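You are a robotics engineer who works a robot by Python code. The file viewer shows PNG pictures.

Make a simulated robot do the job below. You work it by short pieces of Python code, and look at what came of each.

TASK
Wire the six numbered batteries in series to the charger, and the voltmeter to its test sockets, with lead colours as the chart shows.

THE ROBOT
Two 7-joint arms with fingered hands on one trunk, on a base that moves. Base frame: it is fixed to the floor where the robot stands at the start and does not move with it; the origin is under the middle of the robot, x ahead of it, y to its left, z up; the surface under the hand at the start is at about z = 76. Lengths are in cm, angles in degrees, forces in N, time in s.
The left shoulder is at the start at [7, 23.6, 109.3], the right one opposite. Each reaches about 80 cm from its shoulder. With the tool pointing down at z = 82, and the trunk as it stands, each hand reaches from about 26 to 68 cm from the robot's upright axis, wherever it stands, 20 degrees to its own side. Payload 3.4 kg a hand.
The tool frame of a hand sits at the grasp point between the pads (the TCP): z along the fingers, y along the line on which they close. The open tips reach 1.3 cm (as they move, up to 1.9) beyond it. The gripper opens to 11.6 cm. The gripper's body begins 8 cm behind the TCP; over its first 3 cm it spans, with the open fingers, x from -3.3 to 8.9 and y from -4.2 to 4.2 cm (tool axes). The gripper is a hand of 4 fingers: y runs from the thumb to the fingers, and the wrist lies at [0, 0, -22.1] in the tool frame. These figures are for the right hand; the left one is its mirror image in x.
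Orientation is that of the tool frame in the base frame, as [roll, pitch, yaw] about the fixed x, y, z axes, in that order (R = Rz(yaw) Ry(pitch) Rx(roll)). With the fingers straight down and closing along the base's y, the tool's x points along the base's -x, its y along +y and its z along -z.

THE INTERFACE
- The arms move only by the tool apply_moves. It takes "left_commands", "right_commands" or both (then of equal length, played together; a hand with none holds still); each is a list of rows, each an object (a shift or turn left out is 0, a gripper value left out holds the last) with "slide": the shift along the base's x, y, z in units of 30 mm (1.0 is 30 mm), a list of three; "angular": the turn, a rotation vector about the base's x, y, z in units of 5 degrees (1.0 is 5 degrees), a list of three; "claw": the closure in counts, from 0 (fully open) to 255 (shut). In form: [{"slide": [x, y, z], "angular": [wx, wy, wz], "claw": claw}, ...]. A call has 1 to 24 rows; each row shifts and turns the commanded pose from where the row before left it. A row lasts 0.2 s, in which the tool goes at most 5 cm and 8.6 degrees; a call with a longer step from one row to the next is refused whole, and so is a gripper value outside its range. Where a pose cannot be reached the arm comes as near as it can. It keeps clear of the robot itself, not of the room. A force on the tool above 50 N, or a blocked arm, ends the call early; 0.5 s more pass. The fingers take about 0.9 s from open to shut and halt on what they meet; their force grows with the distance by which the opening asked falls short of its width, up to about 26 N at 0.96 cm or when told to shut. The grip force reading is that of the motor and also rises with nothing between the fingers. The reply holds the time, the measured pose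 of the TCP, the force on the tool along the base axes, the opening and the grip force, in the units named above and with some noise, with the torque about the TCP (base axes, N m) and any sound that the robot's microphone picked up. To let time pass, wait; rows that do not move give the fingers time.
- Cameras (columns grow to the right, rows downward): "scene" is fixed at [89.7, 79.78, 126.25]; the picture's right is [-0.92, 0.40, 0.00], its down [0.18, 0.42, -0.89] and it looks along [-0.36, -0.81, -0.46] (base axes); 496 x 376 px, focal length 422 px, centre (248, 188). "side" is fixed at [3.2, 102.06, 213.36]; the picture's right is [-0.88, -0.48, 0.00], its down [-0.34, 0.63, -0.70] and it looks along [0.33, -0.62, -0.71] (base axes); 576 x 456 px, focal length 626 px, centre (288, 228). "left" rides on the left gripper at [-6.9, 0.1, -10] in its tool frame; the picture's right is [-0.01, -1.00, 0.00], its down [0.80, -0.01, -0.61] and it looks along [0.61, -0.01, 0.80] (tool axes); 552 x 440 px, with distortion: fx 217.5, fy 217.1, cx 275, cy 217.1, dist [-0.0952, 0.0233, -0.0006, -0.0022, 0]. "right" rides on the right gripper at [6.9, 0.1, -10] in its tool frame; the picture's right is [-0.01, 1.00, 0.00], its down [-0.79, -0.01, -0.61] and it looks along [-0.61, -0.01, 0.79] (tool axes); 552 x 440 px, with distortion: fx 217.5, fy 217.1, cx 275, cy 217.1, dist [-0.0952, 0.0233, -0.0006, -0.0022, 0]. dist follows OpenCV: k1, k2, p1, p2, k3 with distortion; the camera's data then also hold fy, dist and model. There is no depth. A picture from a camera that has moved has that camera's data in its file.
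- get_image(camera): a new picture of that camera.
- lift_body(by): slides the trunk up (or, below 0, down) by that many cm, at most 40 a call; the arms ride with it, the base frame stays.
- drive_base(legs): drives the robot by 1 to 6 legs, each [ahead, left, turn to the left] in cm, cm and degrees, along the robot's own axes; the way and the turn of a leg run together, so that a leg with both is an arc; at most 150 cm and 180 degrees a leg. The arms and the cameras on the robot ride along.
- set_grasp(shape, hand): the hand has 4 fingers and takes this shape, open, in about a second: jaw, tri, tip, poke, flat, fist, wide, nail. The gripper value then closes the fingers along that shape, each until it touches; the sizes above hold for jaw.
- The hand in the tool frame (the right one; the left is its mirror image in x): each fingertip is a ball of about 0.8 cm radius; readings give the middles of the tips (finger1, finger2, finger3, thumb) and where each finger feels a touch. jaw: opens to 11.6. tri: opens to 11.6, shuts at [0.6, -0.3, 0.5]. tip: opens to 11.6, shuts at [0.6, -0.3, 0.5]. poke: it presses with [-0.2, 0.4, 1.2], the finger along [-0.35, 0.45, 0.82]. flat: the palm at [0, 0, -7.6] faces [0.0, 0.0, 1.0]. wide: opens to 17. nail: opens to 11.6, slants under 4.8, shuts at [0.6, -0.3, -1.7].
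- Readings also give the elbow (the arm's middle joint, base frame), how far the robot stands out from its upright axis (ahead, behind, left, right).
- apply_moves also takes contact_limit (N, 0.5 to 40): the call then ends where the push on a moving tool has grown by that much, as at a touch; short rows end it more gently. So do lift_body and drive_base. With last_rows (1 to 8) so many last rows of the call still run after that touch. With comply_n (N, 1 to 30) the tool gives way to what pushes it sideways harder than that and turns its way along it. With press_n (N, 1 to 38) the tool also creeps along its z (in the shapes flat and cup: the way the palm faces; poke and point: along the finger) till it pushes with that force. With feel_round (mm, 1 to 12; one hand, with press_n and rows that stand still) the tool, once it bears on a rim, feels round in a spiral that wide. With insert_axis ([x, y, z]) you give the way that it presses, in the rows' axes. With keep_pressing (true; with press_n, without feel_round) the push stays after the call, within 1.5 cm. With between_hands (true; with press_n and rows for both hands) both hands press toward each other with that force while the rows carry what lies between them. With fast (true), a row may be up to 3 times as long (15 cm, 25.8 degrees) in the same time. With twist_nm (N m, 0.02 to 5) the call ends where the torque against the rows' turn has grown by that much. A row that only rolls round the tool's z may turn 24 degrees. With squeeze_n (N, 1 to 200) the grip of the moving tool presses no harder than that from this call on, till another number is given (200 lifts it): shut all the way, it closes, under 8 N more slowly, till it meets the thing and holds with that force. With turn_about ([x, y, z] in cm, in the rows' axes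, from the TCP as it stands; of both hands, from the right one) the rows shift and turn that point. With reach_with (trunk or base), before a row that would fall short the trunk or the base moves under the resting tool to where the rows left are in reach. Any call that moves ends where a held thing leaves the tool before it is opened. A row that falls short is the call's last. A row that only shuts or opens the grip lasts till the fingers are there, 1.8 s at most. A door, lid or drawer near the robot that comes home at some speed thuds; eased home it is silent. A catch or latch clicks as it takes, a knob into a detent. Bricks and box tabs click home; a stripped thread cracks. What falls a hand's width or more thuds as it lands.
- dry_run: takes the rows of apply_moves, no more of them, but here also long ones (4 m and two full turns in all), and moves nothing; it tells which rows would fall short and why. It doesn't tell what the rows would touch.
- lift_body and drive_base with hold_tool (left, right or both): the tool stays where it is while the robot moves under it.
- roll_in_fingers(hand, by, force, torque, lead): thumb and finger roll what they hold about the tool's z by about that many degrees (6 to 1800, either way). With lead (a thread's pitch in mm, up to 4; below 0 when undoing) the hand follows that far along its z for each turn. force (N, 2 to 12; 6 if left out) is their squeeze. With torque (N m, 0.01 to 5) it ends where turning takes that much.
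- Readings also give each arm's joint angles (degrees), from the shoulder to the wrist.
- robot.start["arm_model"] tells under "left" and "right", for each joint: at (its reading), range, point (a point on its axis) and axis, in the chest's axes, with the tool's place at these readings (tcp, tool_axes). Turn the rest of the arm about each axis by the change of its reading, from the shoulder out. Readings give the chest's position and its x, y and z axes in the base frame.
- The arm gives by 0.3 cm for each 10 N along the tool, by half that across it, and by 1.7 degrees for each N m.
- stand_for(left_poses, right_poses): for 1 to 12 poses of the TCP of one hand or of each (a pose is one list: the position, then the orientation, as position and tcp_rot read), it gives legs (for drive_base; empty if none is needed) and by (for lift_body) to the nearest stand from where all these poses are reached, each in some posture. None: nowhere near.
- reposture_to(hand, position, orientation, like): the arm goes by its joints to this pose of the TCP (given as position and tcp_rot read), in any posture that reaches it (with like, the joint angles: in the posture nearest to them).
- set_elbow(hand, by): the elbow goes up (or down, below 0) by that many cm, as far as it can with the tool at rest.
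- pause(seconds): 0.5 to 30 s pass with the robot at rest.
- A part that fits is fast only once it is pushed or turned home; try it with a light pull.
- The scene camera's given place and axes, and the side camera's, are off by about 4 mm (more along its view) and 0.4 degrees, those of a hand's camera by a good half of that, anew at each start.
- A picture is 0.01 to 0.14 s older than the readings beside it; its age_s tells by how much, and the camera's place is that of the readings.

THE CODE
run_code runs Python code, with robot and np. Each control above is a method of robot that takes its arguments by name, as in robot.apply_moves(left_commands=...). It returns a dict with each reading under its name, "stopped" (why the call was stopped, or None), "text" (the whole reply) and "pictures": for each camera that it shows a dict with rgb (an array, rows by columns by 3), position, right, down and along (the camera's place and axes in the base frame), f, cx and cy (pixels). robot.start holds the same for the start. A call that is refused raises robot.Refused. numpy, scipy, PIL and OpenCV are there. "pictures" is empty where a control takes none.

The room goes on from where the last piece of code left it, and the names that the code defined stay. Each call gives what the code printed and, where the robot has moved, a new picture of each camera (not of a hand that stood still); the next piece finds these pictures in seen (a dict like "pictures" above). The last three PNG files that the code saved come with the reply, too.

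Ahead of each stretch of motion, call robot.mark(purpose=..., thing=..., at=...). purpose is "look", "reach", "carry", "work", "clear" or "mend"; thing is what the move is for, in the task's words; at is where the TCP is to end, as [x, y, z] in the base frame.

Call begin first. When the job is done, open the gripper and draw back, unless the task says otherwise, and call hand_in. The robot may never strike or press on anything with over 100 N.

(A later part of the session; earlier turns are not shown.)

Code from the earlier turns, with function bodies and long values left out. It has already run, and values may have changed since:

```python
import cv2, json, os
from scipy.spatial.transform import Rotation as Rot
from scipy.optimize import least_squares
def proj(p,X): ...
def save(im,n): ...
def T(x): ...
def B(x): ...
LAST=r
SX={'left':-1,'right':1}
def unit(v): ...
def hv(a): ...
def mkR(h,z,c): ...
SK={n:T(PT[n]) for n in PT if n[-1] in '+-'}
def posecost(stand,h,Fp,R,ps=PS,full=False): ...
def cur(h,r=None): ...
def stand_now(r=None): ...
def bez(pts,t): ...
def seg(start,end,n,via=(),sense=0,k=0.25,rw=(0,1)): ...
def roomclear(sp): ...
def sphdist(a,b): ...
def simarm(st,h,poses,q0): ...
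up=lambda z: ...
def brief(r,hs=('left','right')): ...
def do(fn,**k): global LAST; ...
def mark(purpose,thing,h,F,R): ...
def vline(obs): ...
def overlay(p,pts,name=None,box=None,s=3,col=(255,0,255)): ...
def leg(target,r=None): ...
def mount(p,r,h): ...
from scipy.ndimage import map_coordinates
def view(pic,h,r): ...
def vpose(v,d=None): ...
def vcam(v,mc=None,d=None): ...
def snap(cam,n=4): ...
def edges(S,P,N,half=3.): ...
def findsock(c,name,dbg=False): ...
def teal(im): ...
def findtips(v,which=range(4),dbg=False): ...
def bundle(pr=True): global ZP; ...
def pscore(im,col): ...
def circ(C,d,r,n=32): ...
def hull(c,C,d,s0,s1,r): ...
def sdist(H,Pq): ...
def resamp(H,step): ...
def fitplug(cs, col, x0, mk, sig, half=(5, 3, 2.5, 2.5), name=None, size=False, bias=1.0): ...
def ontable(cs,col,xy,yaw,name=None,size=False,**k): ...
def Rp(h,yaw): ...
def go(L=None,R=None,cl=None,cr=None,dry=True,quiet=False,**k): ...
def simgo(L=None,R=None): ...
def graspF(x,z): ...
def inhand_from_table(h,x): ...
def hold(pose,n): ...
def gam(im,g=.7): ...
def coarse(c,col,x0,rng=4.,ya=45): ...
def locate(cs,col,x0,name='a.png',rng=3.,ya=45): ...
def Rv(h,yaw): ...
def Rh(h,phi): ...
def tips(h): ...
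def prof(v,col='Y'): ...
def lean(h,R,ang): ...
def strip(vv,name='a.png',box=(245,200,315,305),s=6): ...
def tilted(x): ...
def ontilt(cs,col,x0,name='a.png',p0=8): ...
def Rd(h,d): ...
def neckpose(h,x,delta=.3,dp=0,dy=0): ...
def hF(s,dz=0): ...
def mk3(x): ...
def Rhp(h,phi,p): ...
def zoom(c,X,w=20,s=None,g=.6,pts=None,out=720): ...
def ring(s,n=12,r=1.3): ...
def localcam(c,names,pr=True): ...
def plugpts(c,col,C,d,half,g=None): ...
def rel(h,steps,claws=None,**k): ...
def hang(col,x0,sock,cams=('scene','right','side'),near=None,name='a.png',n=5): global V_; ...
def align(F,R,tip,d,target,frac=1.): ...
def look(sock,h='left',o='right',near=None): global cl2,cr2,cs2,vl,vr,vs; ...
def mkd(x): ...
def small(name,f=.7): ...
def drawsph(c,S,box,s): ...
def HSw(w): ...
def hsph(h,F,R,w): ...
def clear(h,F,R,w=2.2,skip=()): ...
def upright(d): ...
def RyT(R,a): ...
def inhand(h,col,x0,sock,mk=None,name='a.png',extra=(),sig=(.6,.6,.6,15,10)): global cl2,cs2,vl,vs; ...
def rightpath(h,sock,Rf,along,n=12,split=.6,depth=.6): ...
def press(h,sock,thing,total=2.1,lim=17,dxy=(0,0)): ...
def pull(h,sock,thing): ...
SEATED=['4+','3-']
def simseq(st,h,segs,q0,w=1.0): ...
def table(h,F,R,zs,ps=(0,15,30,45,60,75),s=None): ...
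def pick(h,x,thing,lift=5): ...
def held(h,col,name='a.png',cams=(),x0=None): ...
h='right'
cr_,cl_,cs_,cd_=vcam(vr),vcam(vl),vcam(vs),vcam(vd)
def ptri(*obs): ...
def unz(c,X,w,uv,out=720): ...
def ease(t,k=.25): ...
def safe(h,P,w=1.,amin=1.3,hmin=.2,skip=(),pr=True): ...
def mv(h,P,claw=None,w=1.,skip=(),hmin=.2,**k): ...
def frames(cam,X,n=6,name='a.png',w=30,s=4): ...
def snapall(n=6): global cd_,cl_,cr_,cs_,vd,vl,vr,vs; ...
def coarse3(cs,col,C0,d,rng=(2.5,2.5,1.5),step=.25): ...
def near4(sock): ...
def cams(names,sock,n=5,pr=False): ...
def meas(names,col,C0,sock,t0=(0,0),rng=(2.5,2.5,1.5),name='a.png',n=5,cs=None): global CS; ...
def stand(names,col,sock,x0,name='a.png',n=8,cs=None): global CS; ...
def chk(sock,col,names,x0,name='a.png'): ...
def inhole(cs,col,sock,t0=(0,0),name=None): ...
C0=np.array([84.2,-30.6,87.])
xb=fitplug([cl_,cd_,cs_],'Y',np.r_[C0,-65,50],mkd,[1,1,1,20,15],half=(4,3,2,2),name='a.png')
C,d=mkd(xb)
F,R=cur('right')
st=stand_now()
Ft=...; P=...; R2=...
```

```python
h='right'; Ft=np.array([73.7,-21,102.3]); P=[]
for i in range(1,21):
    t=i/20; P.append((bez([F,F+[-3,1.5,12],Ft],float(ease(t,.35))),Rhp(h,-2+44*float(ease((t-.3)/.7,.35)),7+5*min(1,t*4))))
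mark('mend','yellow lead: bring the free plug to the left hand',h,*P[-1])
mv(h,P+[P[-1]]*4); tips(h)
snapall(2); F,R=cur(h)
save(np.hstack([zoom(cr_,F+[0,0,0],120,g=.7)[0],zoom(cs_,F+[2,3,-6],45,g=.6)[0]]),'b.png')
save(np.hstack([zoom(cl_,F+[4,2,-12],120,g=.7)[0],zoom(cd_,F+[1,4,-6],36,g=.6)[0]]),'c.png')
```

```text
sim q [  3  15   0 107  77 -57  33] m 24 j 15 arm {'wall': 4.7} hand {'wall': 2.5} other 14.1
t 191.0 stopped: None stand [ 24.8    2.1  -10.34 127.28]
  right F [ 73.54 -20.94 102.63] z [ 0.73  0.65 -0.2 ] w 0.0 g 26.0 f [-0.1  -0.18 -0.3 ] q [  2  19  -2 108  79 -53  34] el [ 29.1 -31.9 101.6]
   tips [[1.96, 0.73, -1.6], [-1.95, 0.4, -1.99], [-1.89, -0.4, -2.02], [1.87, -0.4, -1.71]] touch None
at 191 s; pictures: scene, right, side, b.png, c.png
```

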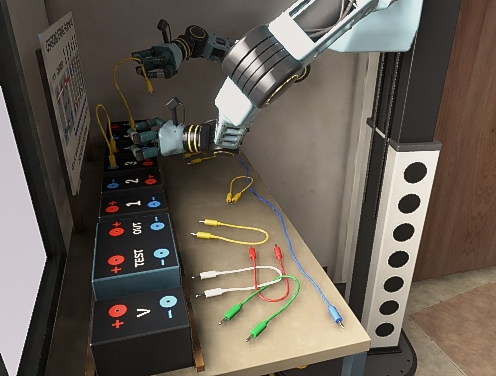

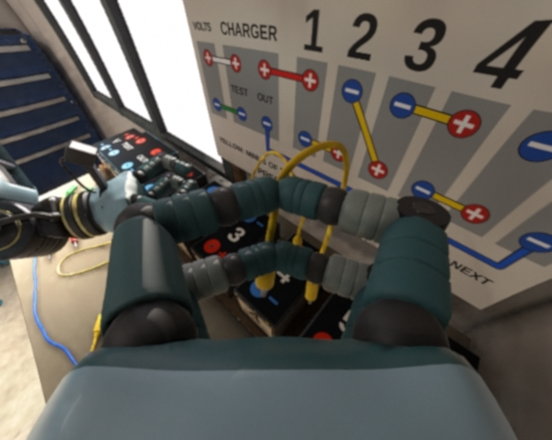

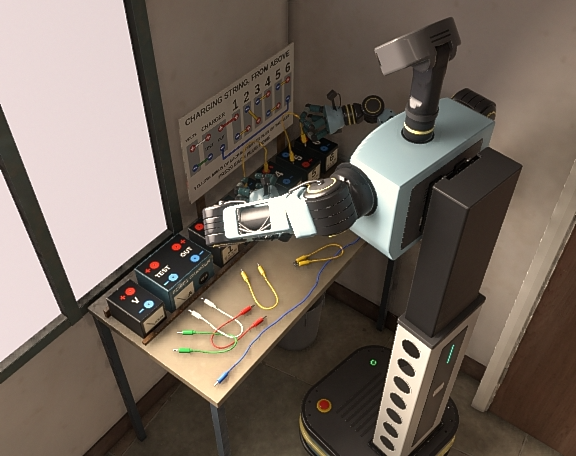

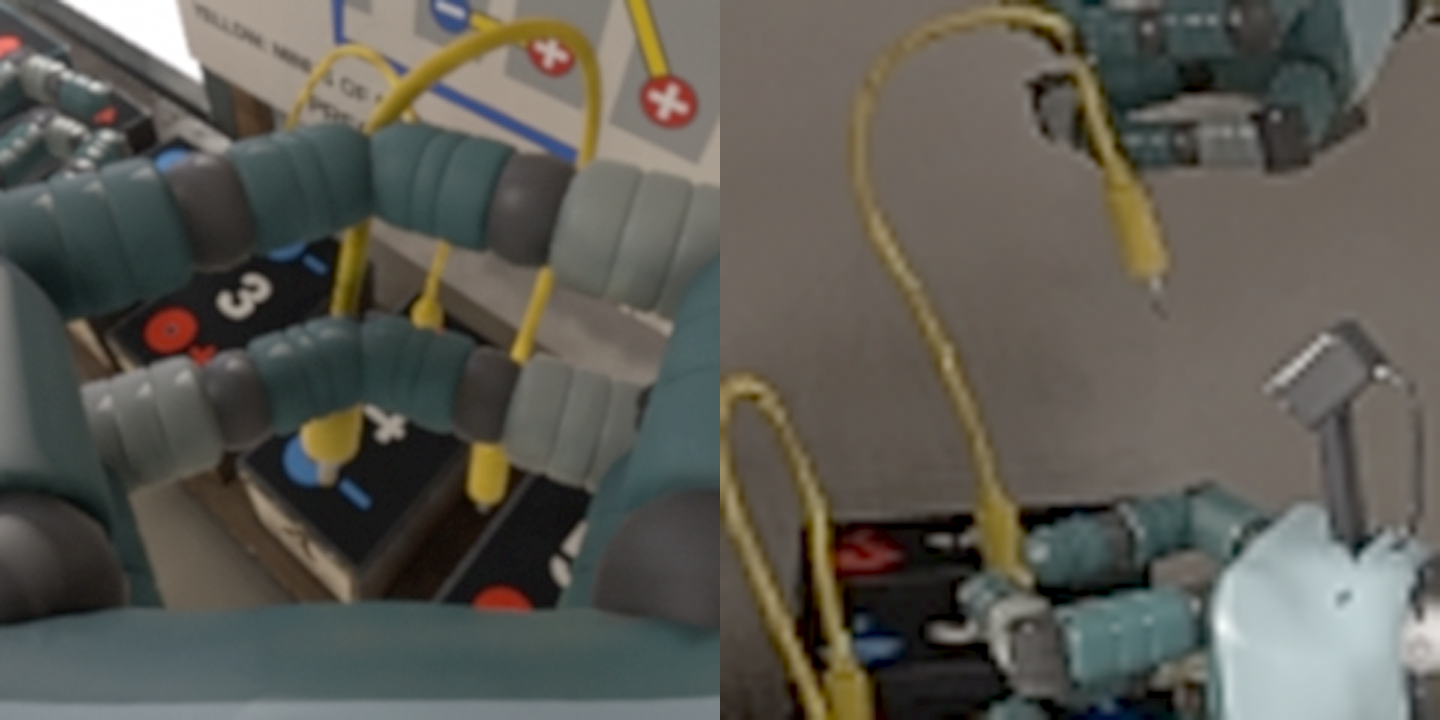

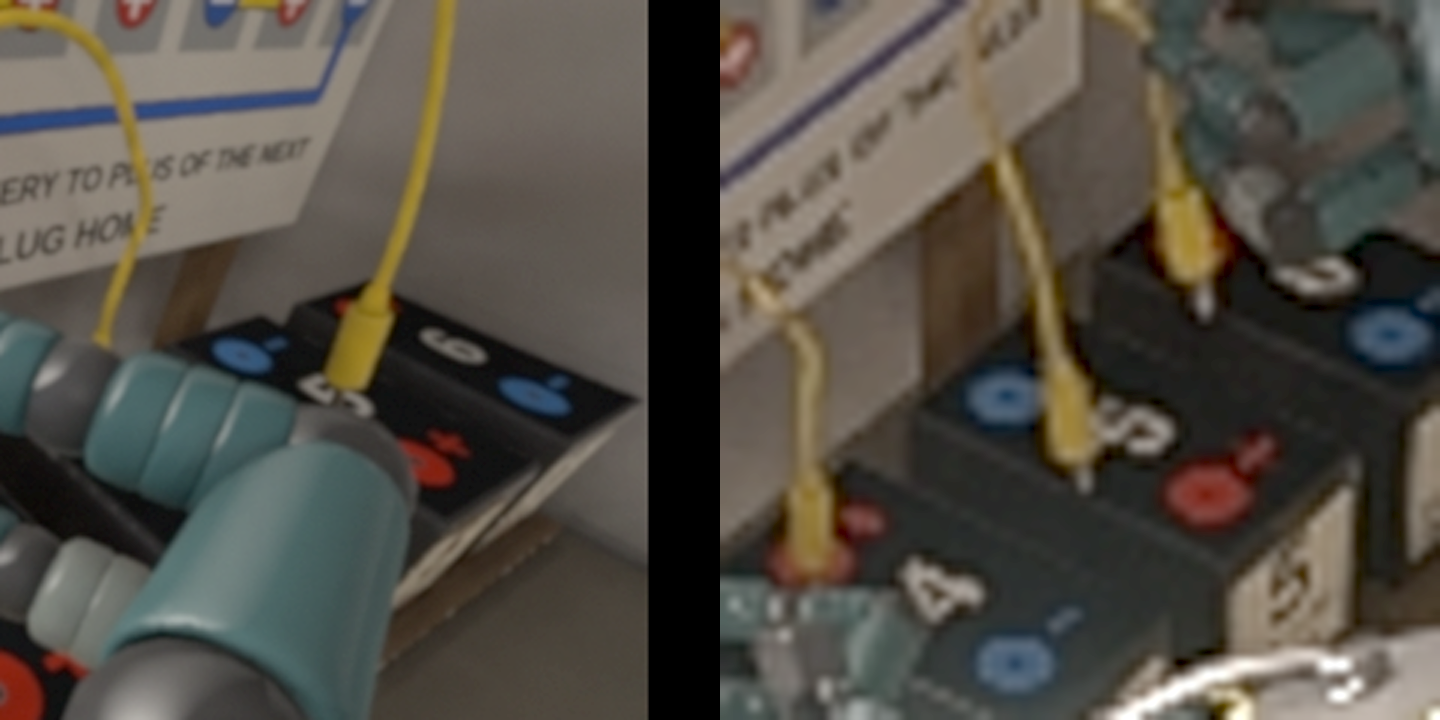

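```python
xf=meas(None,'Y',[78.3,-21.5,90],'4-',(-8,0),cs=[cl_,cr_,cd_,cs_]); small('a.png',.75)
C,d=mk3(xf); tp=C+3*d; print(tp,tp-F)
```

```text
fit [ 78.93 -22.19  89.49  -5.56  -6.97] bias -0.11 n [72, 50, 14, 16] rms 0.25 
score 3.31 tip rel 4- [ 2.44 -7.07  1.5 ] d [-0.1  -0.12 -0.99]
[ 78.64 -22.55  86.53] [  5.1   -1.61 -16.1 ]
at 191 s; pictures: a.png
```

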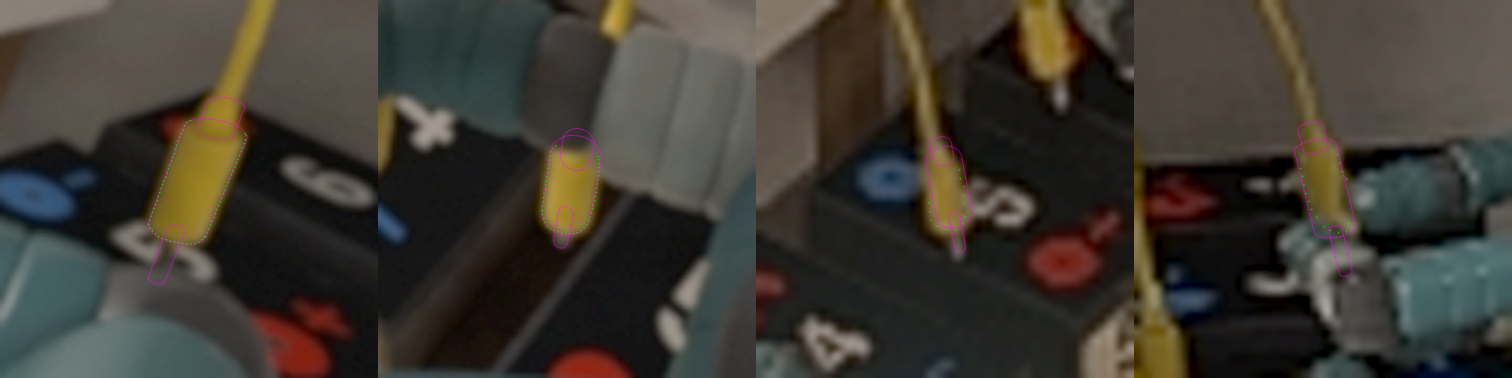

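```python
st=stand_now(); FL,RL=cur('left'); FR,RR=cur('right')
def sim2(PL,PR,zs=None,q=None,wl=2.,wr=0.,skip=()):
    st=stand_now(); n=max(len(PL),len(PR)); PL=PL+[PL[-1]]*(n-len(PL)); PR=PR+[PR[-1]]*(n-len(PR))
    if zs is not None: st[3]=zs
    qL,qR=q or (LAST['left_joint angles'],LAST['right_joint angles']); o={}; worst=9
    for h,P,q0,w in(('left',PL,qL,wl),('right',PR,qR,wr)):
        o[h]=simarm(st,h,P,q0); assert all(x is not None for x in o[h]),h+' out of reach'
        ca={}; ch={}
        for x,p in zip(o[h],P):
            for k,v in roomclear(x['arm']).items(): ca[k]=min(ca.get(k,99),round(float(v),1))
            for k,v in clear(h,*p,w,skip).items(): ch[k]=min(ch.get(k,99),v)
        worst=min(worst,min(ca.values())-1,min(list(ch.values())+[9]))
        print('  ',h,np.round(o[h][-1]['q']).astype(int),'psi %d m %d j %d'%(o[h][-1]['psi'],min(x['m'] for x in o[h]),max(x['jump'] for x in o[h])),'arm',{k:v for k,v in ca.items() if v<6},'hand',ch)
    bt=[sphdist(np.r_[a['arm'],hsph('left',*p,wl)],np.r_[b['arm'],hsph('right',*r,wr)]) for a,b,p,r in zip(o['left'],o['right'],PL,PR)]
    print('   between %.1f (row %d)'%(min(bt),np.argmin(bt))); sim2.worst=min(worst,min(bt))
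    return o['left'][-1]['q'],o['right'][-1]['q']
q=None
for z in (124,121,118,116): print(z); q=sim2([(FL,RL)],[(FR,RR)],z,q)
tgt=np.array([78.7,-25.6,85.03]); FR2=FR+tgt-tp-[0,0,.5]; Bn=tgt+[.4,.3,5.2]; RL2=Rhp('left',-55,3)
PR=seg((FR,RR),(FR2,RR),12,via=[FR2+[0,0,2.2]],k=.4); PL=seg((FL,RL),(Bn-4.5*RL2[:,2],RL2),12,via=[np.array([72,-10,91.5])],k=.4)
q=sim2(PL,PR,116,q); q=sim2(seg(PL[-1],(Bn,RL2),4),[PR[-1]],116,q)
PL=seg((Bn,RL2),(hF('5-',2.5),Rhp('left',-48,3)),10); PR=seg(PR[-1],(np.array([80,-36,99.5]),Rhp('right',0,8)),10,rw=(0,.8)); q=sim2(PL,PR,116,q,0)
q=sim2([(hF('5-',.2),Rhp('left',-48,3))],[PR[-1]],116,q,0)
```

```text
124
   left [  64   31 -118   99  -44  -72 -145] psi 108 m 26 j 6 arm {} hand {}
   right [  4  21  -2 111  78 -54  41] psi 19 m 32 j 6 arm {'wall': 5.5} hand {}
   between 14.2 (row 0)
121
   left [  68   34 -117  105  -41  -71 -149] psi 107 m 23 j 5 arm {} hand {}
   right [  7  22  -1 114  76 -56  47] psi 19 m 29 j 5 arm {'wall': 5.0} hand {}
   between 14.2 (row 0)
118
   left [  70   36 -115  110  -38  -71 -152] psi 106 m 19 j 5 arm {} hand {}
   right [ 10  23  -1 117  74 -59  52] psi 19 m 27 j 5 arm {'wall': 4.3} hand {}
   between 14.2 (row 0)
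116
   left [  73   38 -115  113  -35  -71 -154] psi 106 m 17 j 3 arm {} hand {}
   right [ 12  23  -1 118  73 -60  56] psi 19 m 26 j 3 arm {'wall': 3.9} hand {}
   between 14.2 (row 0)
   left [  73   11 -111   83  -44  -39 -142] psi 111 m 16 j 5 arm {} hand {}
   right [ 10  25   2 114  80 -60  49] psi 19 m 26 j 1 arm {'wall': 2.8} hand {}
   between 4.4 (row 11)
   left [  72    2 -110   67  -47  -34 -136] psi 111 m 25 j 5 arm {} hand {'4+': 2.7, 'boxes': 2.7}
   right [ 10  25   2 114  80 -60  49] psi 19 m 30 j 0 arm {'wall': 3.0} hand {}
   between 1.8 (row 3)
   left [  72   -5 -109   53  -44  -32 -135] psi 111 m 18 j 2 arm {} hand {'boxes': 2.7, '4+': 2.5}
   right [ 11  11   7 111  31 -42  73] psi 4 m 25 j 9 arm {'wall': 3.1} hand {}
   between 2.1 (row 0)
   left [  69   -7 -110   47  -50  -31 -129] psi 111 m 15 j 6 arm {} hand {'boxes': 1.0, '4+': 2.3}
   right [ 11  11   7 111  31 -42  73] psi 4 m 33 j 0 arm {} hand {}
   between 6.2 (row 0)
at 191 s; pictures: none, as the robot has not moved
```

```python
mark('reach','yellow lead: free plug, with the left hand','left',Bn-4.5*RL2[:,2],RL2)
r=do('lift_body',by=-11,hold_tool='both'); brief(r)
xf=meas(('left','right','side','scene'),'Y',xf[:3],'4-',xf[3:],n=1,name=None)
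C,d=mk3(xf); tp=C+3*d; FL,RL=cur('left'); FR,RR=cur('right'); print(tp-FR)
FR2=FR+tgt-tp-[0,0,.55]
PR=seg((FR,RR),(FR2+[0,0,1.1],RR),10,k=.5); PR+=seg(PR[-1],(FR2,RR),4,k=.4)
PL=seg((FL,RL),(Bn-4.5*RL2[:,2],RL2),14,via=[np.array([72,-10,91.5])],k=.4)
sim2(PL,PR); assert sim2.worst>.5 and np.linalg.norm(FR2-FR)<7
go(L=PL,R=PR)
xf=meas(('left','right','side','scene'),'Y',tgt+[.3,.3,3],'5+',xf[3:],n=4); small('a.png',.75)
```

```text
t 193.8 stopped: None stand [ 24.71   2.07 -10.34 116.15]
  left F [78.06 -1.37 91.46] z [ 0.9  -0.42 -0.03] w 2.16 g 0.1 f [0.44 0.47 0.6 ] q [  72   38 -114  114  -36  -72 -155] el [ 59.8  34.8 108.1]
  right F [ 73.49 -20.98 102.67] z [ 0.73  0.65 -0.2 ] w 0.0 g 26.0 f [ 0.25  0.34 -0.7 ] q [ 12  23  -1 118  73 -60  56] el [ 32.9 -34.4  92.4]
fit [ 78.48 -19.66  89.39  -5.17  -9.41] bias -0.07 n [62, 40, 16, 4] rms 0.23 
score 3.16 tip rel 4- [ 2.01 -4.66  1.41] d [-0.09 -0.16 -0.98]
[  4.72   0.83 -16.23]
   left [  73   11 -112   82  -45  -39 -141] psi 111 m 16 j 4 arm {} hand {}
   right [ 11  27   4 110  84 -61  46] psi 19 m 26 j 1 arm {'wall': 1.7} hand {'wall': 1.0}
   between 4.9 (row 13)
t 197.0 stopped: None stand [ 24.67   2.02 -10.34 116.22]
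  left F [ 76.38 -21.62  90.28] z [ 0.57 -0.82 -0.05] w 2.18 g 0.1 f [-0.58  0.52  0.  ] q [  73   11 -112   83  -46  -40 -141] el [ 61.2  22.  107.1]
  right F [ 74.2  -26.51 100.57] z [ 0.73  0.65 -0.2 ] w 0.0 g 26.0 f [-0.55  0.32  0.1 ] q [ 11  26   5 110  82 -62  45] el [ 32.4 -35.6  92.9]
fit [ 78.59 -23.46  87.92  -6.32  -3.88] bias -0.10 n [77, 30, 14, 2] rms 0.31 
score 1.73 tip rel 5+ [ 2.09  2.01 -0.09] d [-0.11 -0.07 -0.99]
at 197 s; pictures: scene, right, left, side, a.png
```

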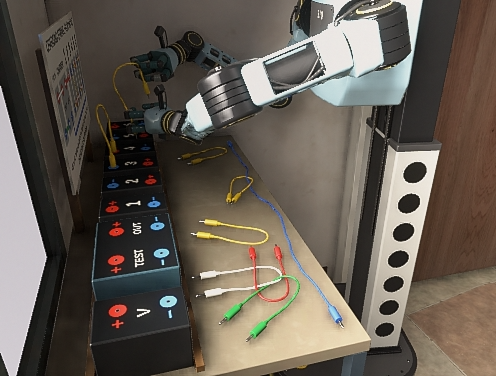

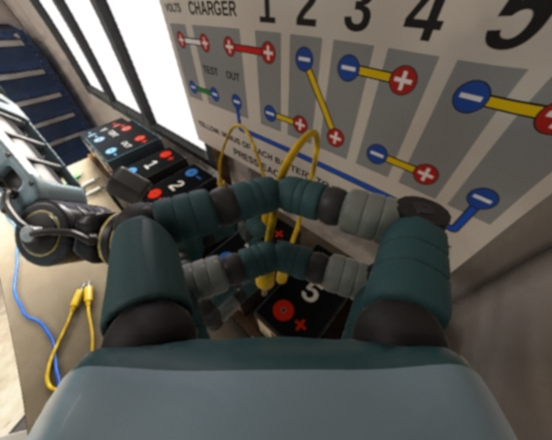

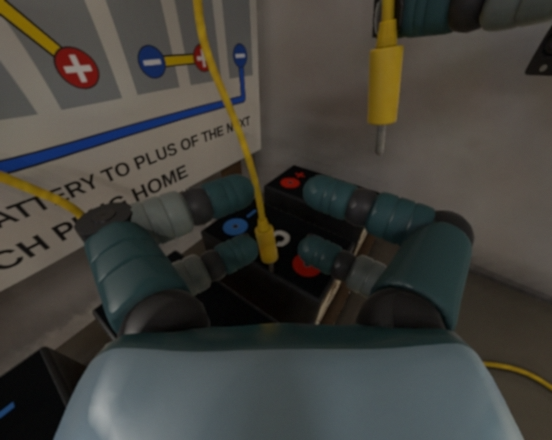

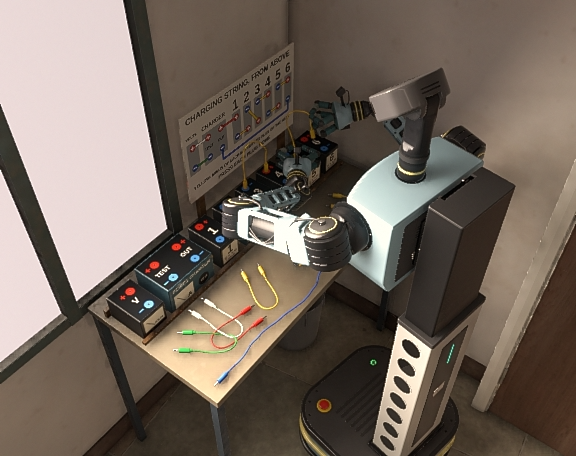

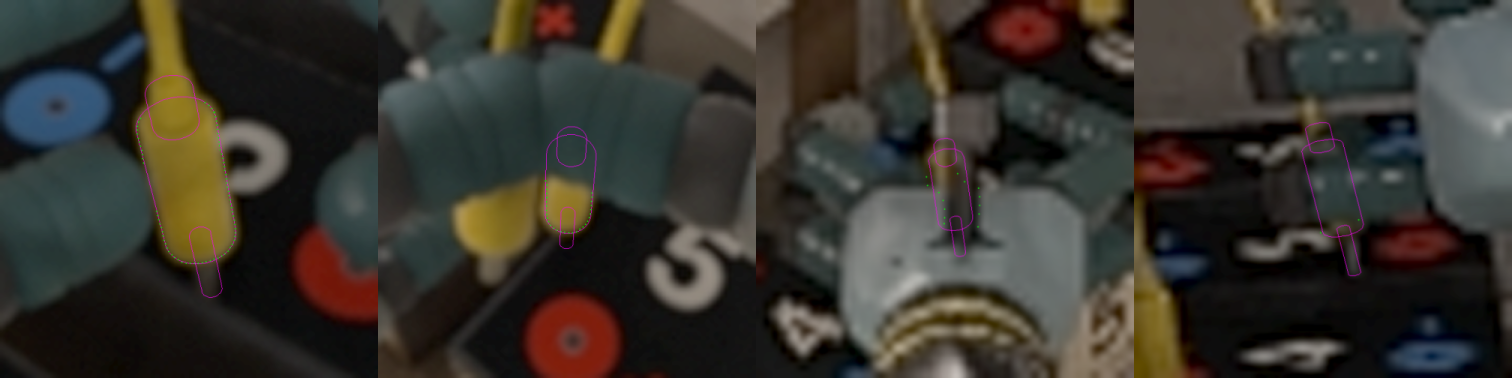

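```python
CS=cams(('left','right'),'5+',6,True)
def standfit(cs,col,x0,z,name='a.png',zs=.05):
    def mk(x): d=unit([x[3]/57.3,x[4]/57.3,-1]); return np.array(x[:3])-3*d,d
    x=fitplug(cs,col,np.r_[x0[:2],z,x0[2:4]],mk,[.6,.6,zs,8,8],half=(3,2.5,2,2),name=name)
    if name: small(name)
    return mk(x)
C,d=standfit(CS,'Y',[78.26,-23.66,-6,-4],85.03,zs=.5); print(C,d,C+3*d)
C,d=standfit(CS,'Y',[78.26,-23.66,-6,-4],85.03); print(C,d,C+3*d)
FL,RL=cur('left'); print(RL.T@(C-2.25*d-FL),RL.T@d)
```

```text
local shifts [[0.92, 0.07]]
  local shifts [[0.27, -0.68]]
fit [ 78.27 -23.6   84.98  -6.49  -2.73] bias -0.09 n [78, 29] rms 0.11 
[ 78.6  -23.46  87.96] [-0.11 -0.05 -0.99] [ 78.27 -23.6   84.98]
fit [ 78.27 -23.6   84.99  -6.42  -2.82] bias -0.09 n [79, 29] rms 0.12 
[ 78.6  -23.45  87.97] [-0.11 -0.05 -0.99] [ 78.27 -23.6   84.99]
[-0.05  1.03  2.83] [ 0.99 -0.12  0.02]
at 197 s; pictures: a.png
```

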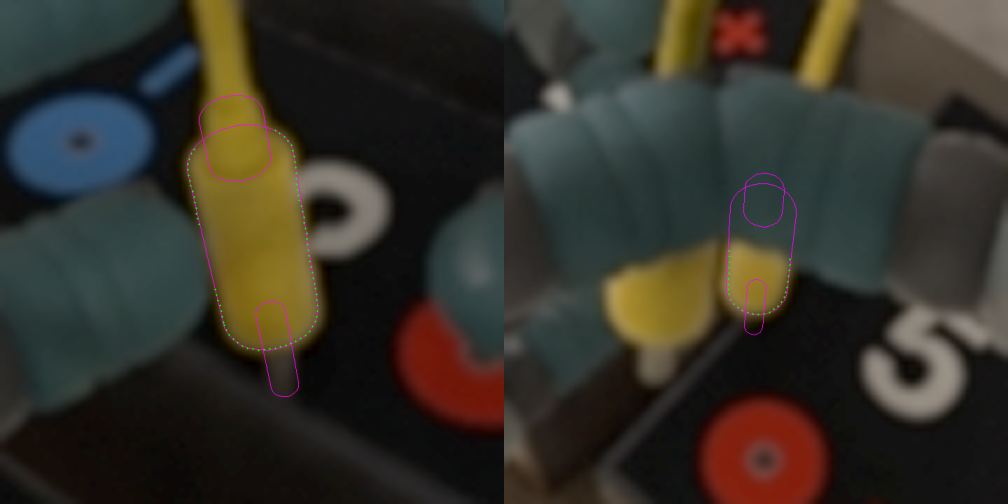

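```python
def Ralong(h,d,phi):
    c=-unit(d); z=hv(phi); z=unit(z-c*(z@c)); return mkR(h,z,c)
Rg=Ralong('left',unit(d+[-.02,0,0]),-55); Fg=C-2.2*d-.08*Rg[:,2]
PL=seg((FL,RL),(Fg,Rg),6,via=[Fg-1.9*Rg[:,2]],k=.5,rw=(0,.6)); sim2(PL,[cur('right')]); assert sim2.worst>.3
mark('reach','yellow lead: free plug, with the left hand','left',Fg,Rg)
go(L=PL)
def relplug(h,C,d):
    F,R=cur(h); n=C+d*((F-C)@d); v=R.T@(n-F); print('axis in hand y %.2f z %.2f along %.2f'%(v[1],v[2],(C-F)@d),'d',R.T@d); return v
CS=cams(('left','right'),'5+',6,True); C,d=standfit(CS,'Y',[78.27,-23.6,-6.4,-2.8],85.03); v=relplug('left',C,d)
```

```text
left [  70    7 -108   72  -52  -34 -128] psi 108 m 30 j 4 arm {} hand {'4+': 1.6, 'boxes': 2.5}
   right [ 12  26   5 109  83 -62  45] psi 17 m 34 j 1 arm {'wall': 2.2} hand {'wall': 1.0}
   between 4.1 (row 5)
t 198.5 stopped: None stand [ 24.68   2.01 -10.34 116.22]
  left F [ 78.95 -23.28  90.35] z [ 0.57 -0.82 -0.04] w 2.18 g 0.0 f [ 0.49  0.78 -0.3 ] q [  70    8 -108   73  -51  -34 -129] el [ 60.9  20.5 106.3]
  local shifts [[0.39, -1.09], [-0.06, 0.27]]
  local shifts [[0.29, -0.74]]
fit [ 78.22 -23.63  85.02  -6.69  -4.47] bias -0.13 n [95, 0] rms 0.13 
axis in hand y -0.05 z -0.11 along 2.39 d [ 1.   -0.01  0.04]
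at 198 s; pictures: scene, left, side, a.png
```

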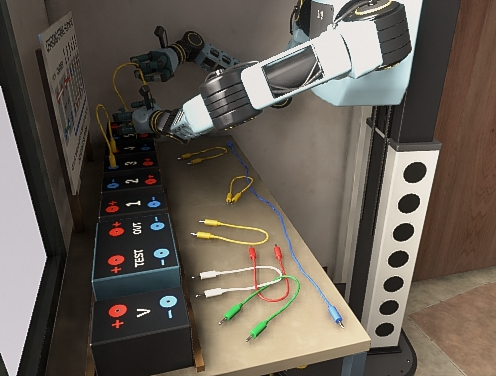

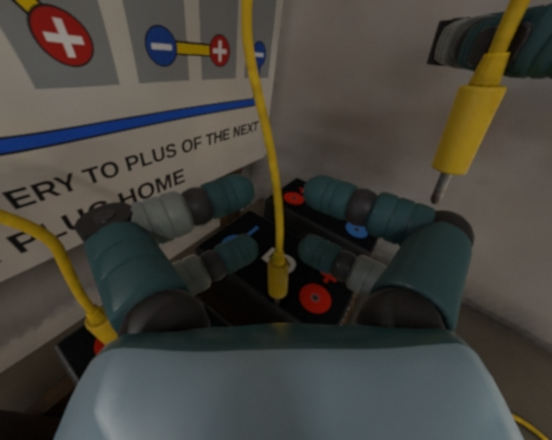

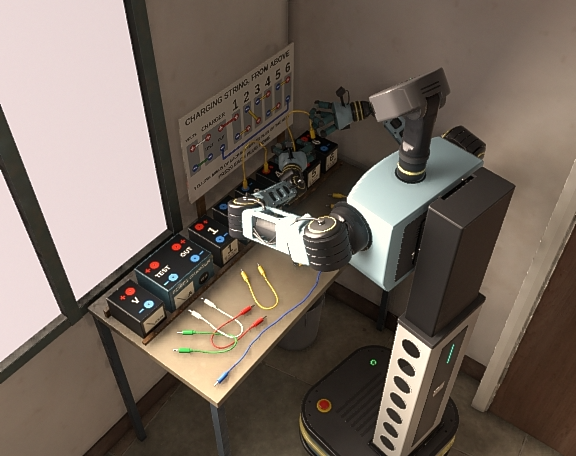

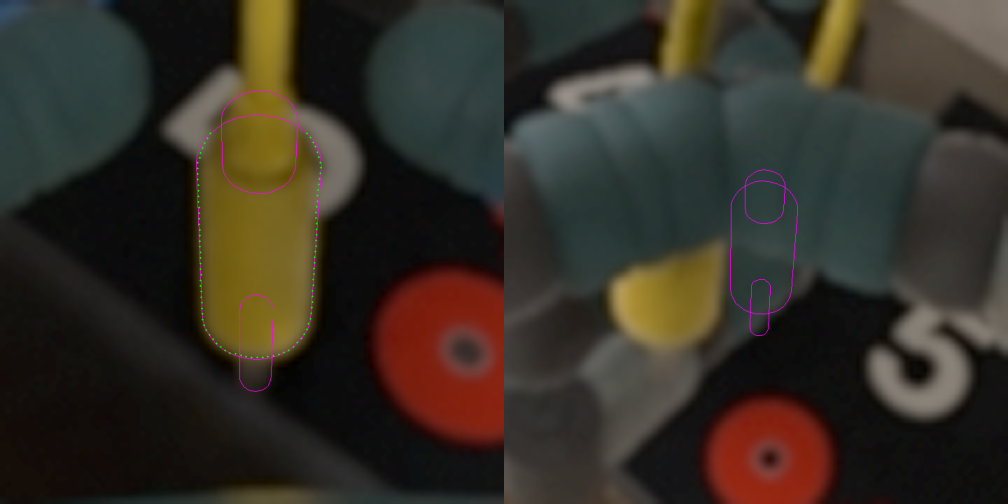

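```python
r=rel('left',[[0,0,-.15],[0,0,0],[0,0,0],[0,0,0]],claws=[None,255,255,255],squeeze_n=200); tips('left')
xh=held('left','Y')
```

```text
t 200.4 stopped: None stand [ 24.68   2.01 -10.34 116.22]
  left F [ 78.9  -23.26  90.08] z [ 0.57 -0.82 -0.04] w 0.01 g 16.4 f [-0.05  0.02  0.03] q [  70    8 -108   73  -51  -34 -129] el [ 60.8  20.3 106.3]
    left_touch : [None, [1.95, 0.12, -1.69], [1.98, -0.33, -1.65], None]
   tips [[-1.91, 0.61, -1.61], [1.91, 0.83, -1.78], [1.93, -0.77, -1.84], [-1.9, -0.39, -1.57]] touch [None, [1.95, 0.12, -1.69], [1.98, -0.33, -1.65], None]
fit [ 2.38 -0.24  0.09 -4.58 -1.01] bias -0.12 n [81] rms 0.08 
held: along 2.38  neck y -0.05 z 0.13  tip y -0.48 z 0.04
at 200 s; pictures: scene, left, side, a.png
```

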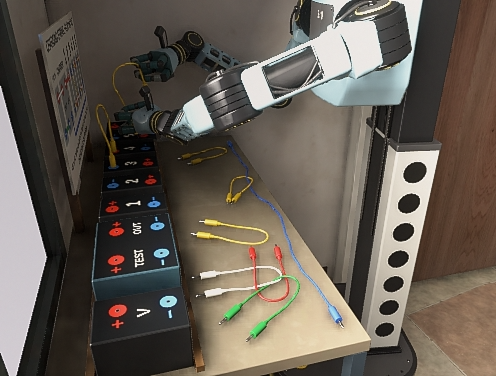

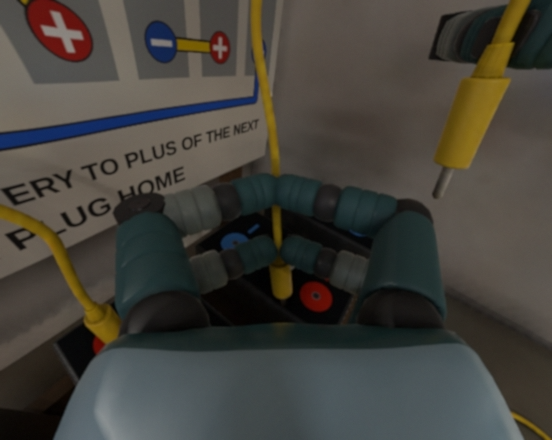

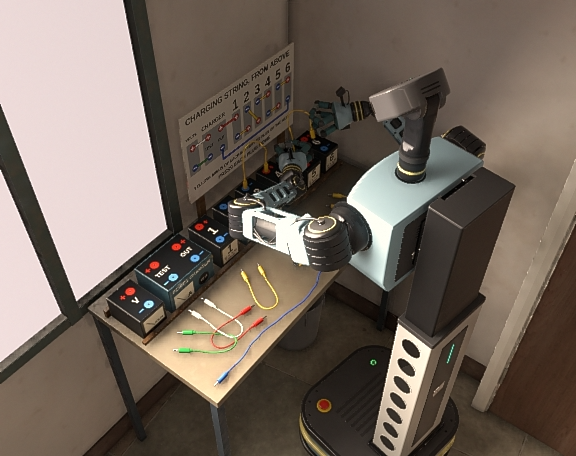

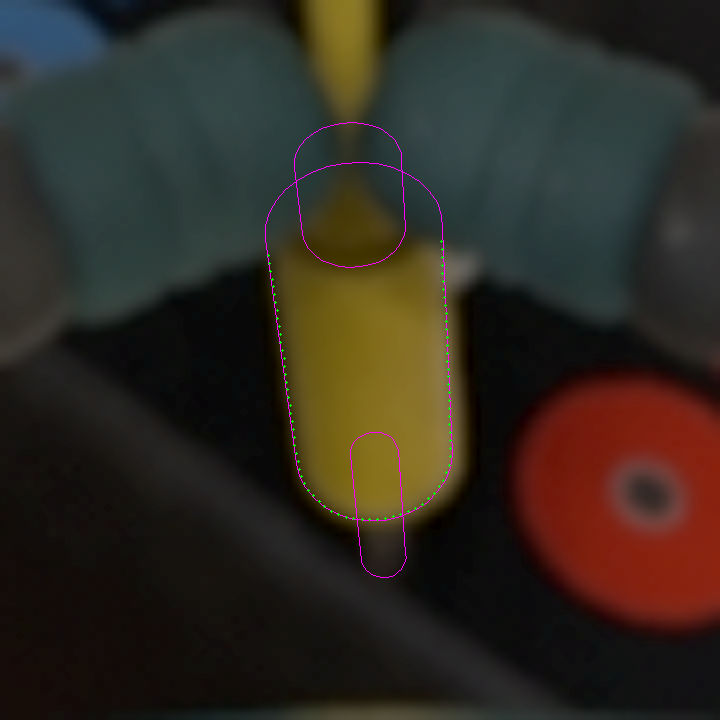

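```python
def heldpose(h,x,tip,phi):
    # hand pose that puts the held plug upright with its tip at 'tip'
    sx=-SX[h]; dl=unit([sx,x[3]/57.3,x[4]/57.3]); tl=np.array([sx*x[0],x[1],x[2]])+3*dl
    R=Rh(h,phi); R=Rot.from_rotvec(upright(R@dl)).as_matrix()@R; return np.array(tip)-R@tl,R
FL,RL=cur('left'); FR,RR=cur('right')
xh2=xh.copy(); xh2[4]=1.5
HL=heldpose('left',xh2,SK['5-']+[0,0,.8],-48)
PL=seg((FL,RL),HL,14,via=[FL+[0,-1,2.2],HL[0]+[-2,0,.6]],k=.4)
PR=seg((FR,RR),(np.array([79.5,-35.5,99.]),Rhp('right',0,8)),14,via=[FR+[1,-2,2]],k=.4,rw=(0,.75))
sim2(PL,PR,wl=0); assert sim2.worst>.3
mark('carry','yellow lead: plug to socket 5-','left',*HL)
go(L=PL,R=PR); tips('left')
def hover(h,col,sock,names,x0=None,name='a.png',n=6,sig=6):
    global CS
    F,R=cur(h); CS=cams(names,sock,n); sx=-SX[h]
    def mk(x): return F+R@np.array([sx*x[0],x[1],x[2]]),R@unit([sx,x[3]/57.3,x[4]/57.3])
    x=fitplug(CS,col,[2.35,0,.1,0,0] if x0 is None else x0,mk,[.3,.3,.3,sig,sig],half=(4,3,2,2),name=name)
    if name: small(name,min(.7,2.1/len(names)))
    C,d=mk(x); print('tip rel',sock,C+3*d-SK[sock],'d',d); return x,C,d
xh,C,d=hover('left','Y','5-',('left','right','scene'),xh)
```

```text
left [  70   -4 -107   53  -48  -32 -138] psi 109 m 18 j 3 arm {} hand {'boxes': 2.6, '4+': 2.4}
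   right [ 10   7   8 111  31 -43  70] psi 1 m 21 j 10 arm {'wall': 2.3} hand {'wall': 1.1}
   between 3.6 (row 10)
t 204.3 stopped: None stand [ 24.68   2.01 -10.34 116.22]
  left F [ 84.27 -25.62  91.35] z [ 0.67 -0.74 -0.02] w 0.01 g 11.6 f [-0.27  0.47  0.5 ] q [  71   -4 -109   54  -46  -34 -138] el [ 59.7  14.9 106.7]
  right F [ 79.26 -35.61  98.82] z [ 0.99 -0.   -0.14] w 0.0 g 26.2 f [-0.41  0.04 -0.3 ] q [  8  11   6 113  30 -41  74] el [ 32.6 -29.4  90.3]
    left_touch : [None, [1.97, 0.23, -1.75], [2.02, -0.34, -1.67], None]
   tips [[-1.91, 0.61, -1.61], [1.91, 0.83, -1.78], [1.9, -0.95, -1.8], [-1.9, -0.39, -1.57]] touch [None, [1.97, 0.23, -1.75], [2.02, -0.34, -1.67], None]
fit [  2.77  -0.3    0.77  -6.91 -26.39] bias 0.07 n [72, 2, 20] rms 0.37 
tip rel 5- [-0.51  0.38  0.81] d [-0.32  0.3  -0.9 ]
at 204 s; pictures: scene, right, left, side, a.png
```

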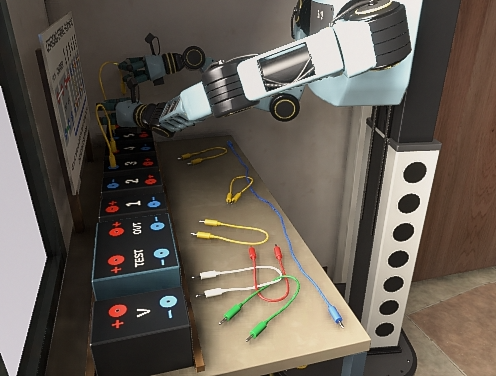

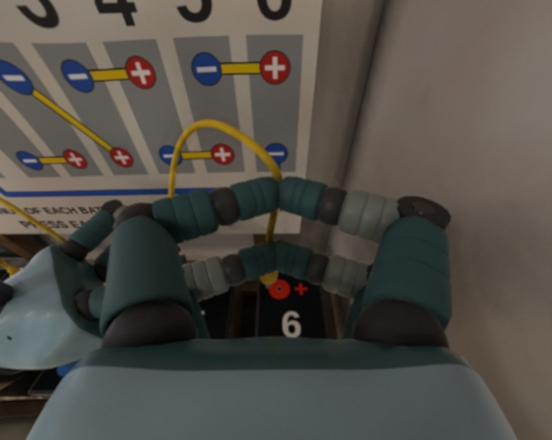

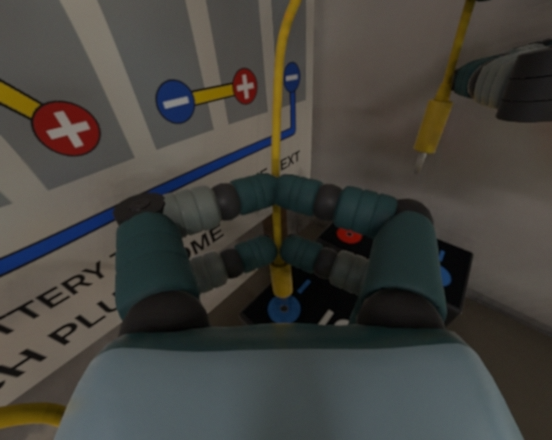

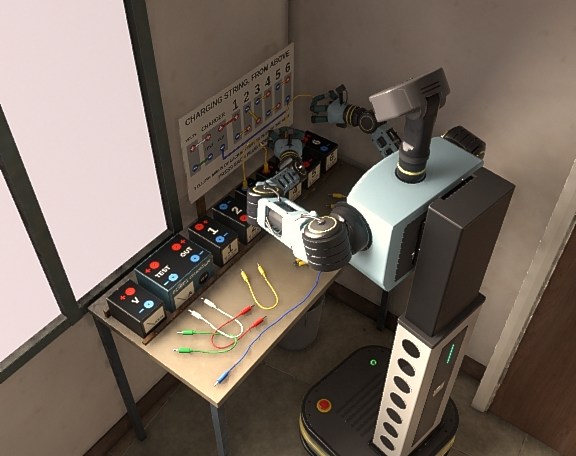

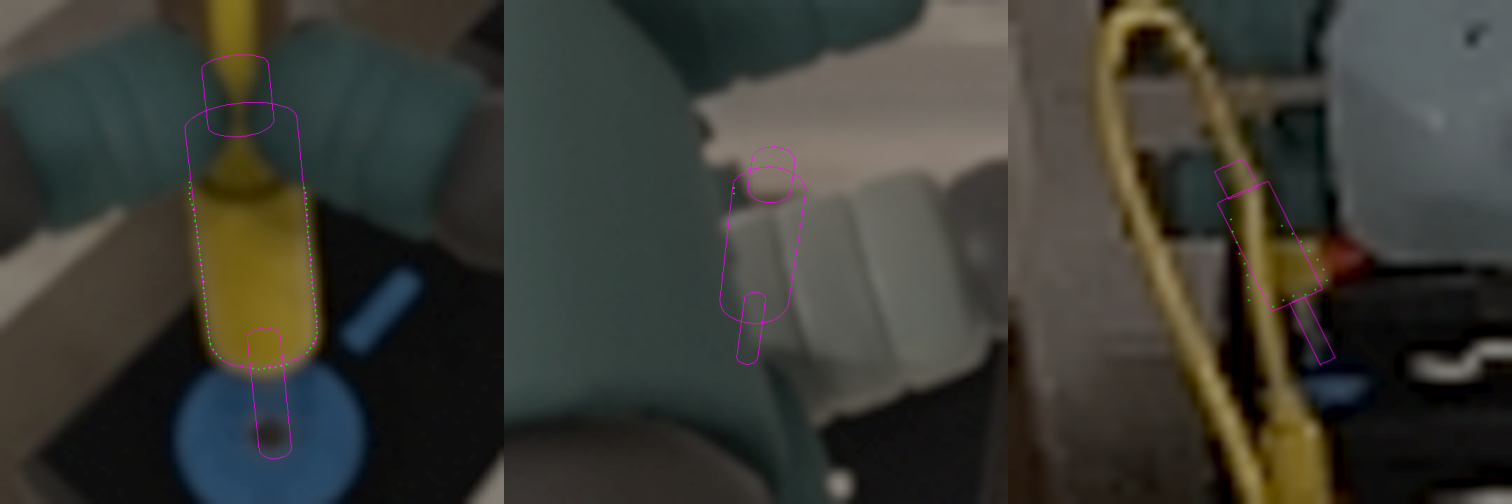

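```python
from scipy.ndimage import gaussian_filter1d
def ringrow(c,C,d,col,win=7):
    # dark line where the neck meets the body, on the side facing the camera
    e=T(c['position'])-C; e=unit(e-d*(e@d)); p=C-1.4*d+.43*e; u0,u1=proj(c,B([p,p+.3*d])); t=unit(u1-u0); n=np.array([-t[1],t[0]]); s=np.arange(-win,win+.01,.25)
    g=c['rgb'].astype(float).max(2); v=np.mean([map_coordinates(g,(u0+s[:,None]*t+k*n).T[::-1],order=3) for k in(-2,-1,0,1,2)],0)
    dd=gaussian_filter1d(v,4,order=2); i=np.argmax(dd[6:-6])+6; return u0+s[i]*t,t,dd[i]*16
def fitheld(h,cs,col,x0=None,pins=(),ring=True,name='a.png',sig=(.25,.12,.15,8,8),neck0=None):
    # x: along, neck y, neck z, tilt y, tilt z
    F,R=cur(h); sx=-SX[h]; x0=np.array([2.35,0,.1,0,0] if x0 is None else x0,float); pr=x0.copy(); pr[4]*=.5
    if neck0 is not None: pr[1:3]=neck0
    def mk(x): d=R@unit([sx,x[3]/57.3,x[4]/57.3]); return F+R@np.array([0,x[1],x[2]])+x[0]*d,d
    x=np.r_[x0,-.1]
    for hf in (4,3,2,2):
        E=[plugpts(c,col,*mk(x),hf) for c in cs]; rg=ringrow(cs[0],*mk(x),col) if ring else None
        def res(x):
            C,d=mk(x); r=[(sdist(hull(c,C,d,-1.4,1.4,.65),e)-x[5])/.5 for c,e in zip(cs,E) if len(e)]
            if rg:
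                e=T(cs[0]['position'])-C; e=unit(e-d*(e@d)); r.append(np.full(4,(proj(cs[0],B(C-1.4*d+.43*e))[0]-rg[0])@rg[1]/1.2))
            for c,uv in pins:
                a,b=proj(c,B([C+1.4*d,C+3*d])); t=unit(b-a); r.append(np.full(4,((uv-a)@[-t[1],t[0]])/.6))
            return np.concatenate(r+[(x[:5]-pr)/sig,[(x[5]+.12)*5]])
        o=least_squares(res,x,loss='soft_l1',x_scale=[.3,.3,.3,5,5,1]); x=o.x
    C,d=mk(x); ims=[]
    for c,e in list(zip(cs,E))+[(c,np.array([uv])) for c,uv in pins]:
        im,(x0_,y0_,s)=zoom(c,C+.4*d,45 if 'dist' in c else 20,g=.65); f=lambda Pq:np.round((Pq-[x0_,y0_]+.5)*s-.5).astype(np.int32)
        for s0,s1,r in((-1.4,1.4,.65),(1.4,3,.2),(-1.41,-1.4,.43)): cv2.polylines(im,[f(hull(c,C,d,s0,s1,r))],True,(255,0,255),1)
        for q in f(e): cv2.circle(im,(int(q[0]),int(q[1])),1,(0,255,0),-1)
        if rg and c is cs[0]: q=f(rg[0]); cv2.circle(im,(int(q[0]),int(q[1])),3,(0,255,255),-1)
        ims.append(im)
    if name: save(cv2.resize(np.hstack(ims),None,fx=.7,fy=.7,interpolation=cv2.INTER_AREA),name)
    print('held',np.round(x,2),'n',[len(e) for e in E],'rms %.2f'%(.5*np.sqrt(np.mean(o.fun**2))),'ring %.1f'%rg[2] if rg else '')
    return x[:5],C,d
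xh,C,d=fitheld('left',CS[:1],'Y',[2.35,-.05,.1,-4,0]); print(C+3*d-SK['5-'],d)
im,o=zoom(CS[2],SK['5-']+[0,0,2],12,g=.55,pts=[C+1.4*d,C+2.2*d,C+3*d,SK['5-']]); print(o); save(im,'b.png')
```

```text
held [ 2.22 -0.09  0.16 -5.27 -2.73 -0.1 ] n [63] rms 0.11 ring 5.4
[-0.22  0.11  1.09] [-0.06  0.04 -1.  ]
(101, 119, 30)
at 204 s; pictures: a.png, b.png
```

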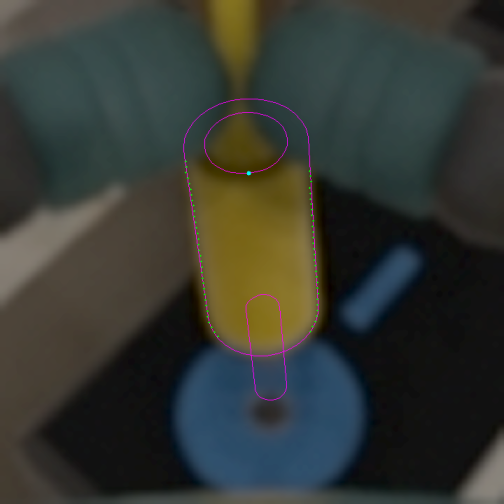

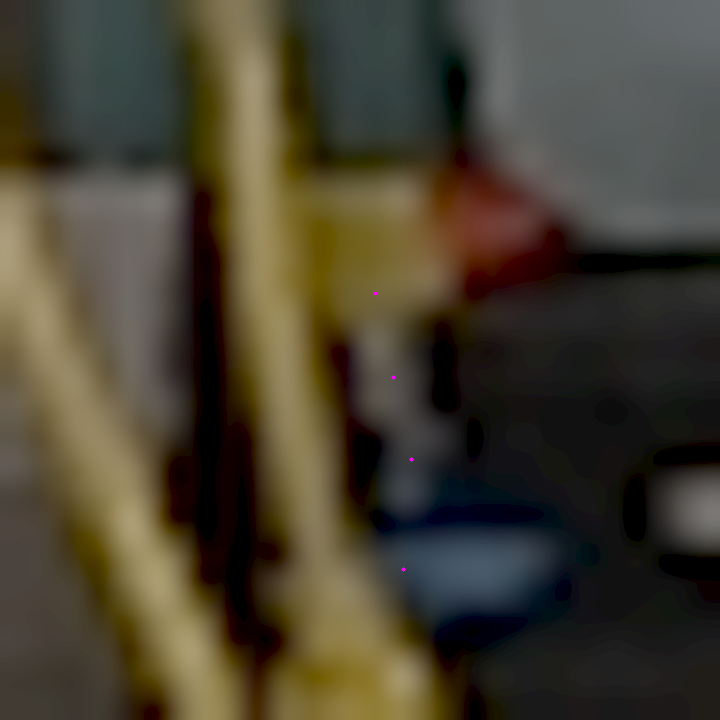

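```python
def insert(h,sock,C,d,thing,frac=.8):
    F,R=cur(h); tip=C+3*d; H=SK[sock]; F1,R1=align(F,R,tip,d,H+[0,0,.35],frac); n=max(2,int(np.ceil(np.linalg.norm(F1-F)/.4)))
    mark('work',thing+': put pin into '+sock,h,F1-[0,0,1.1],R1)
    P=seg((F,R),(F1,R1),n,via=[np.r_[F1[:2],max(F[2],F1[2])]],k=.3)+[(F1-[0,0,z],R1) for z in (.25,.5,.75,1.0,1.2)]
    r=go(**{h[0].upper():P},contact_limit=3.5); dep=F1[2]-.35-cur(h)[0][2]; print('pin depth %.2f'%dep); return dep
def seat(h,sock,C,d,thing,frac=.8):
    dep=insert(h,sock,C,d,thing,frac)
    if dep<.4: return False
    ok=press(h,sock,thing,total=min(2.3,2.6-dep))
    if ok:
        pull(h,sock,thing)
        if sock not in SEATED: SEATED.append(sock)
    return ok
def pull(h,sock,thing):
    F,R=cur(h); fz=LAST.get(h+'_mean force',LAST[h+'_ft_force'])[2]; u=.03*max(fz,0)+.55
    mark('work',thing+': light pull on plug in '+sock,h,F+[0,0,.5],R)
    r=rel(h,[[0,0,u*.4],[0,0,u*.35],[0,0,u*.25],[0,0,0],[0,0,0]]); tips(h)
print(seat('left','5-',C,d,'yellow lead'))
look('5-')
```

```text
t 206.3 stopped: stopped in row 7 (left hand): the force on the tool changed by as much as was asked; the commanded pose now lies on the row's line, as far along as the tool got stand [ 24.72   2.   -10.34 116.21]
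  left F [ 84.36 -25.47  89.54] z [ 0.67 -0.74  0.03] w 0.01 g 19.6 f [ 0.54 -0.22 -2.4 ] q [  68   -7 -110   48  -56  -37 -130] el [ 58.7  13.8 105.3]
    left_touch : [None, [2.0, 0.24, -1.68], [2.02, -0.35, -1.67], None]
    stopped in row 7 (left hand) : the force on the tool changed by as much as was asked; the commanded pose now lies on the row's line, as far along as the tool got
pin depth 0.72
t 208.6 stopped: stopped in row 7 (left hand): the force on the tool changed by as much as was asked; the commanded pose now lies on the row's line, as far along as the tool got stand [ 24.53   1.97 -10.34 116.32]
  left F [ 84.19 -25.62  88.46] z [ 0.67 -0.74  0.03] w 0.01 g 26.1 f [-1.83  1.45  8.1 ] q [  66   -9 -111   43  -59  -36 -126] el [ 57.7  12.9 104.7]
    left_touch : [None, [1.92, 0.25, -1.68], [1.95, -0.3, -1.75], None]
    heard : snap
    stopped in row 7 (left hand) : the force on the tool changed by as much as was asked; the commanded pose now lies on the row's line, as far along as the tool got
   tips [[-1.91, 0.61, -1.61], [1.88, 0.64, -1.81], [1.91, -0.81, -1.81], [-1.83, -0.43, -1.62]] touch [None, [1.92, 0.25, -1.68], [1.95, -0.3, -1.75], None]
t 209.6 stopped: None stand [ 24.72   1.86 -10.34 116.23]
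  left F [ 84.27 -25.71  88.98] z [ 0.67 -0.74  0.03] w 0.01 g 26.2 f [-3.1   1.62 -6.09] q [  67   -8 -111   45  -58  -36 -128] el [ 58.   13.6 104.8]
    left_touch : [None, [2.16, 0.28, -1.83], [2.08, -0.35, -1.83], None]
   tips [[-1.91, 0.61, -1.61], [1.88, 0.64, -1.81], [1.85, -0.73, -1.92], [-1.83, -0.43, -1.62]] touch [None, [2.16, 0.28, -1.83], [2.08, -0.35, -1.83], None]
True
  local shifts [[2.06, 0.49]]
  local shifts [[0.91, 0.79]]
at 210 s; pictures: scene, left, side, b.png
```

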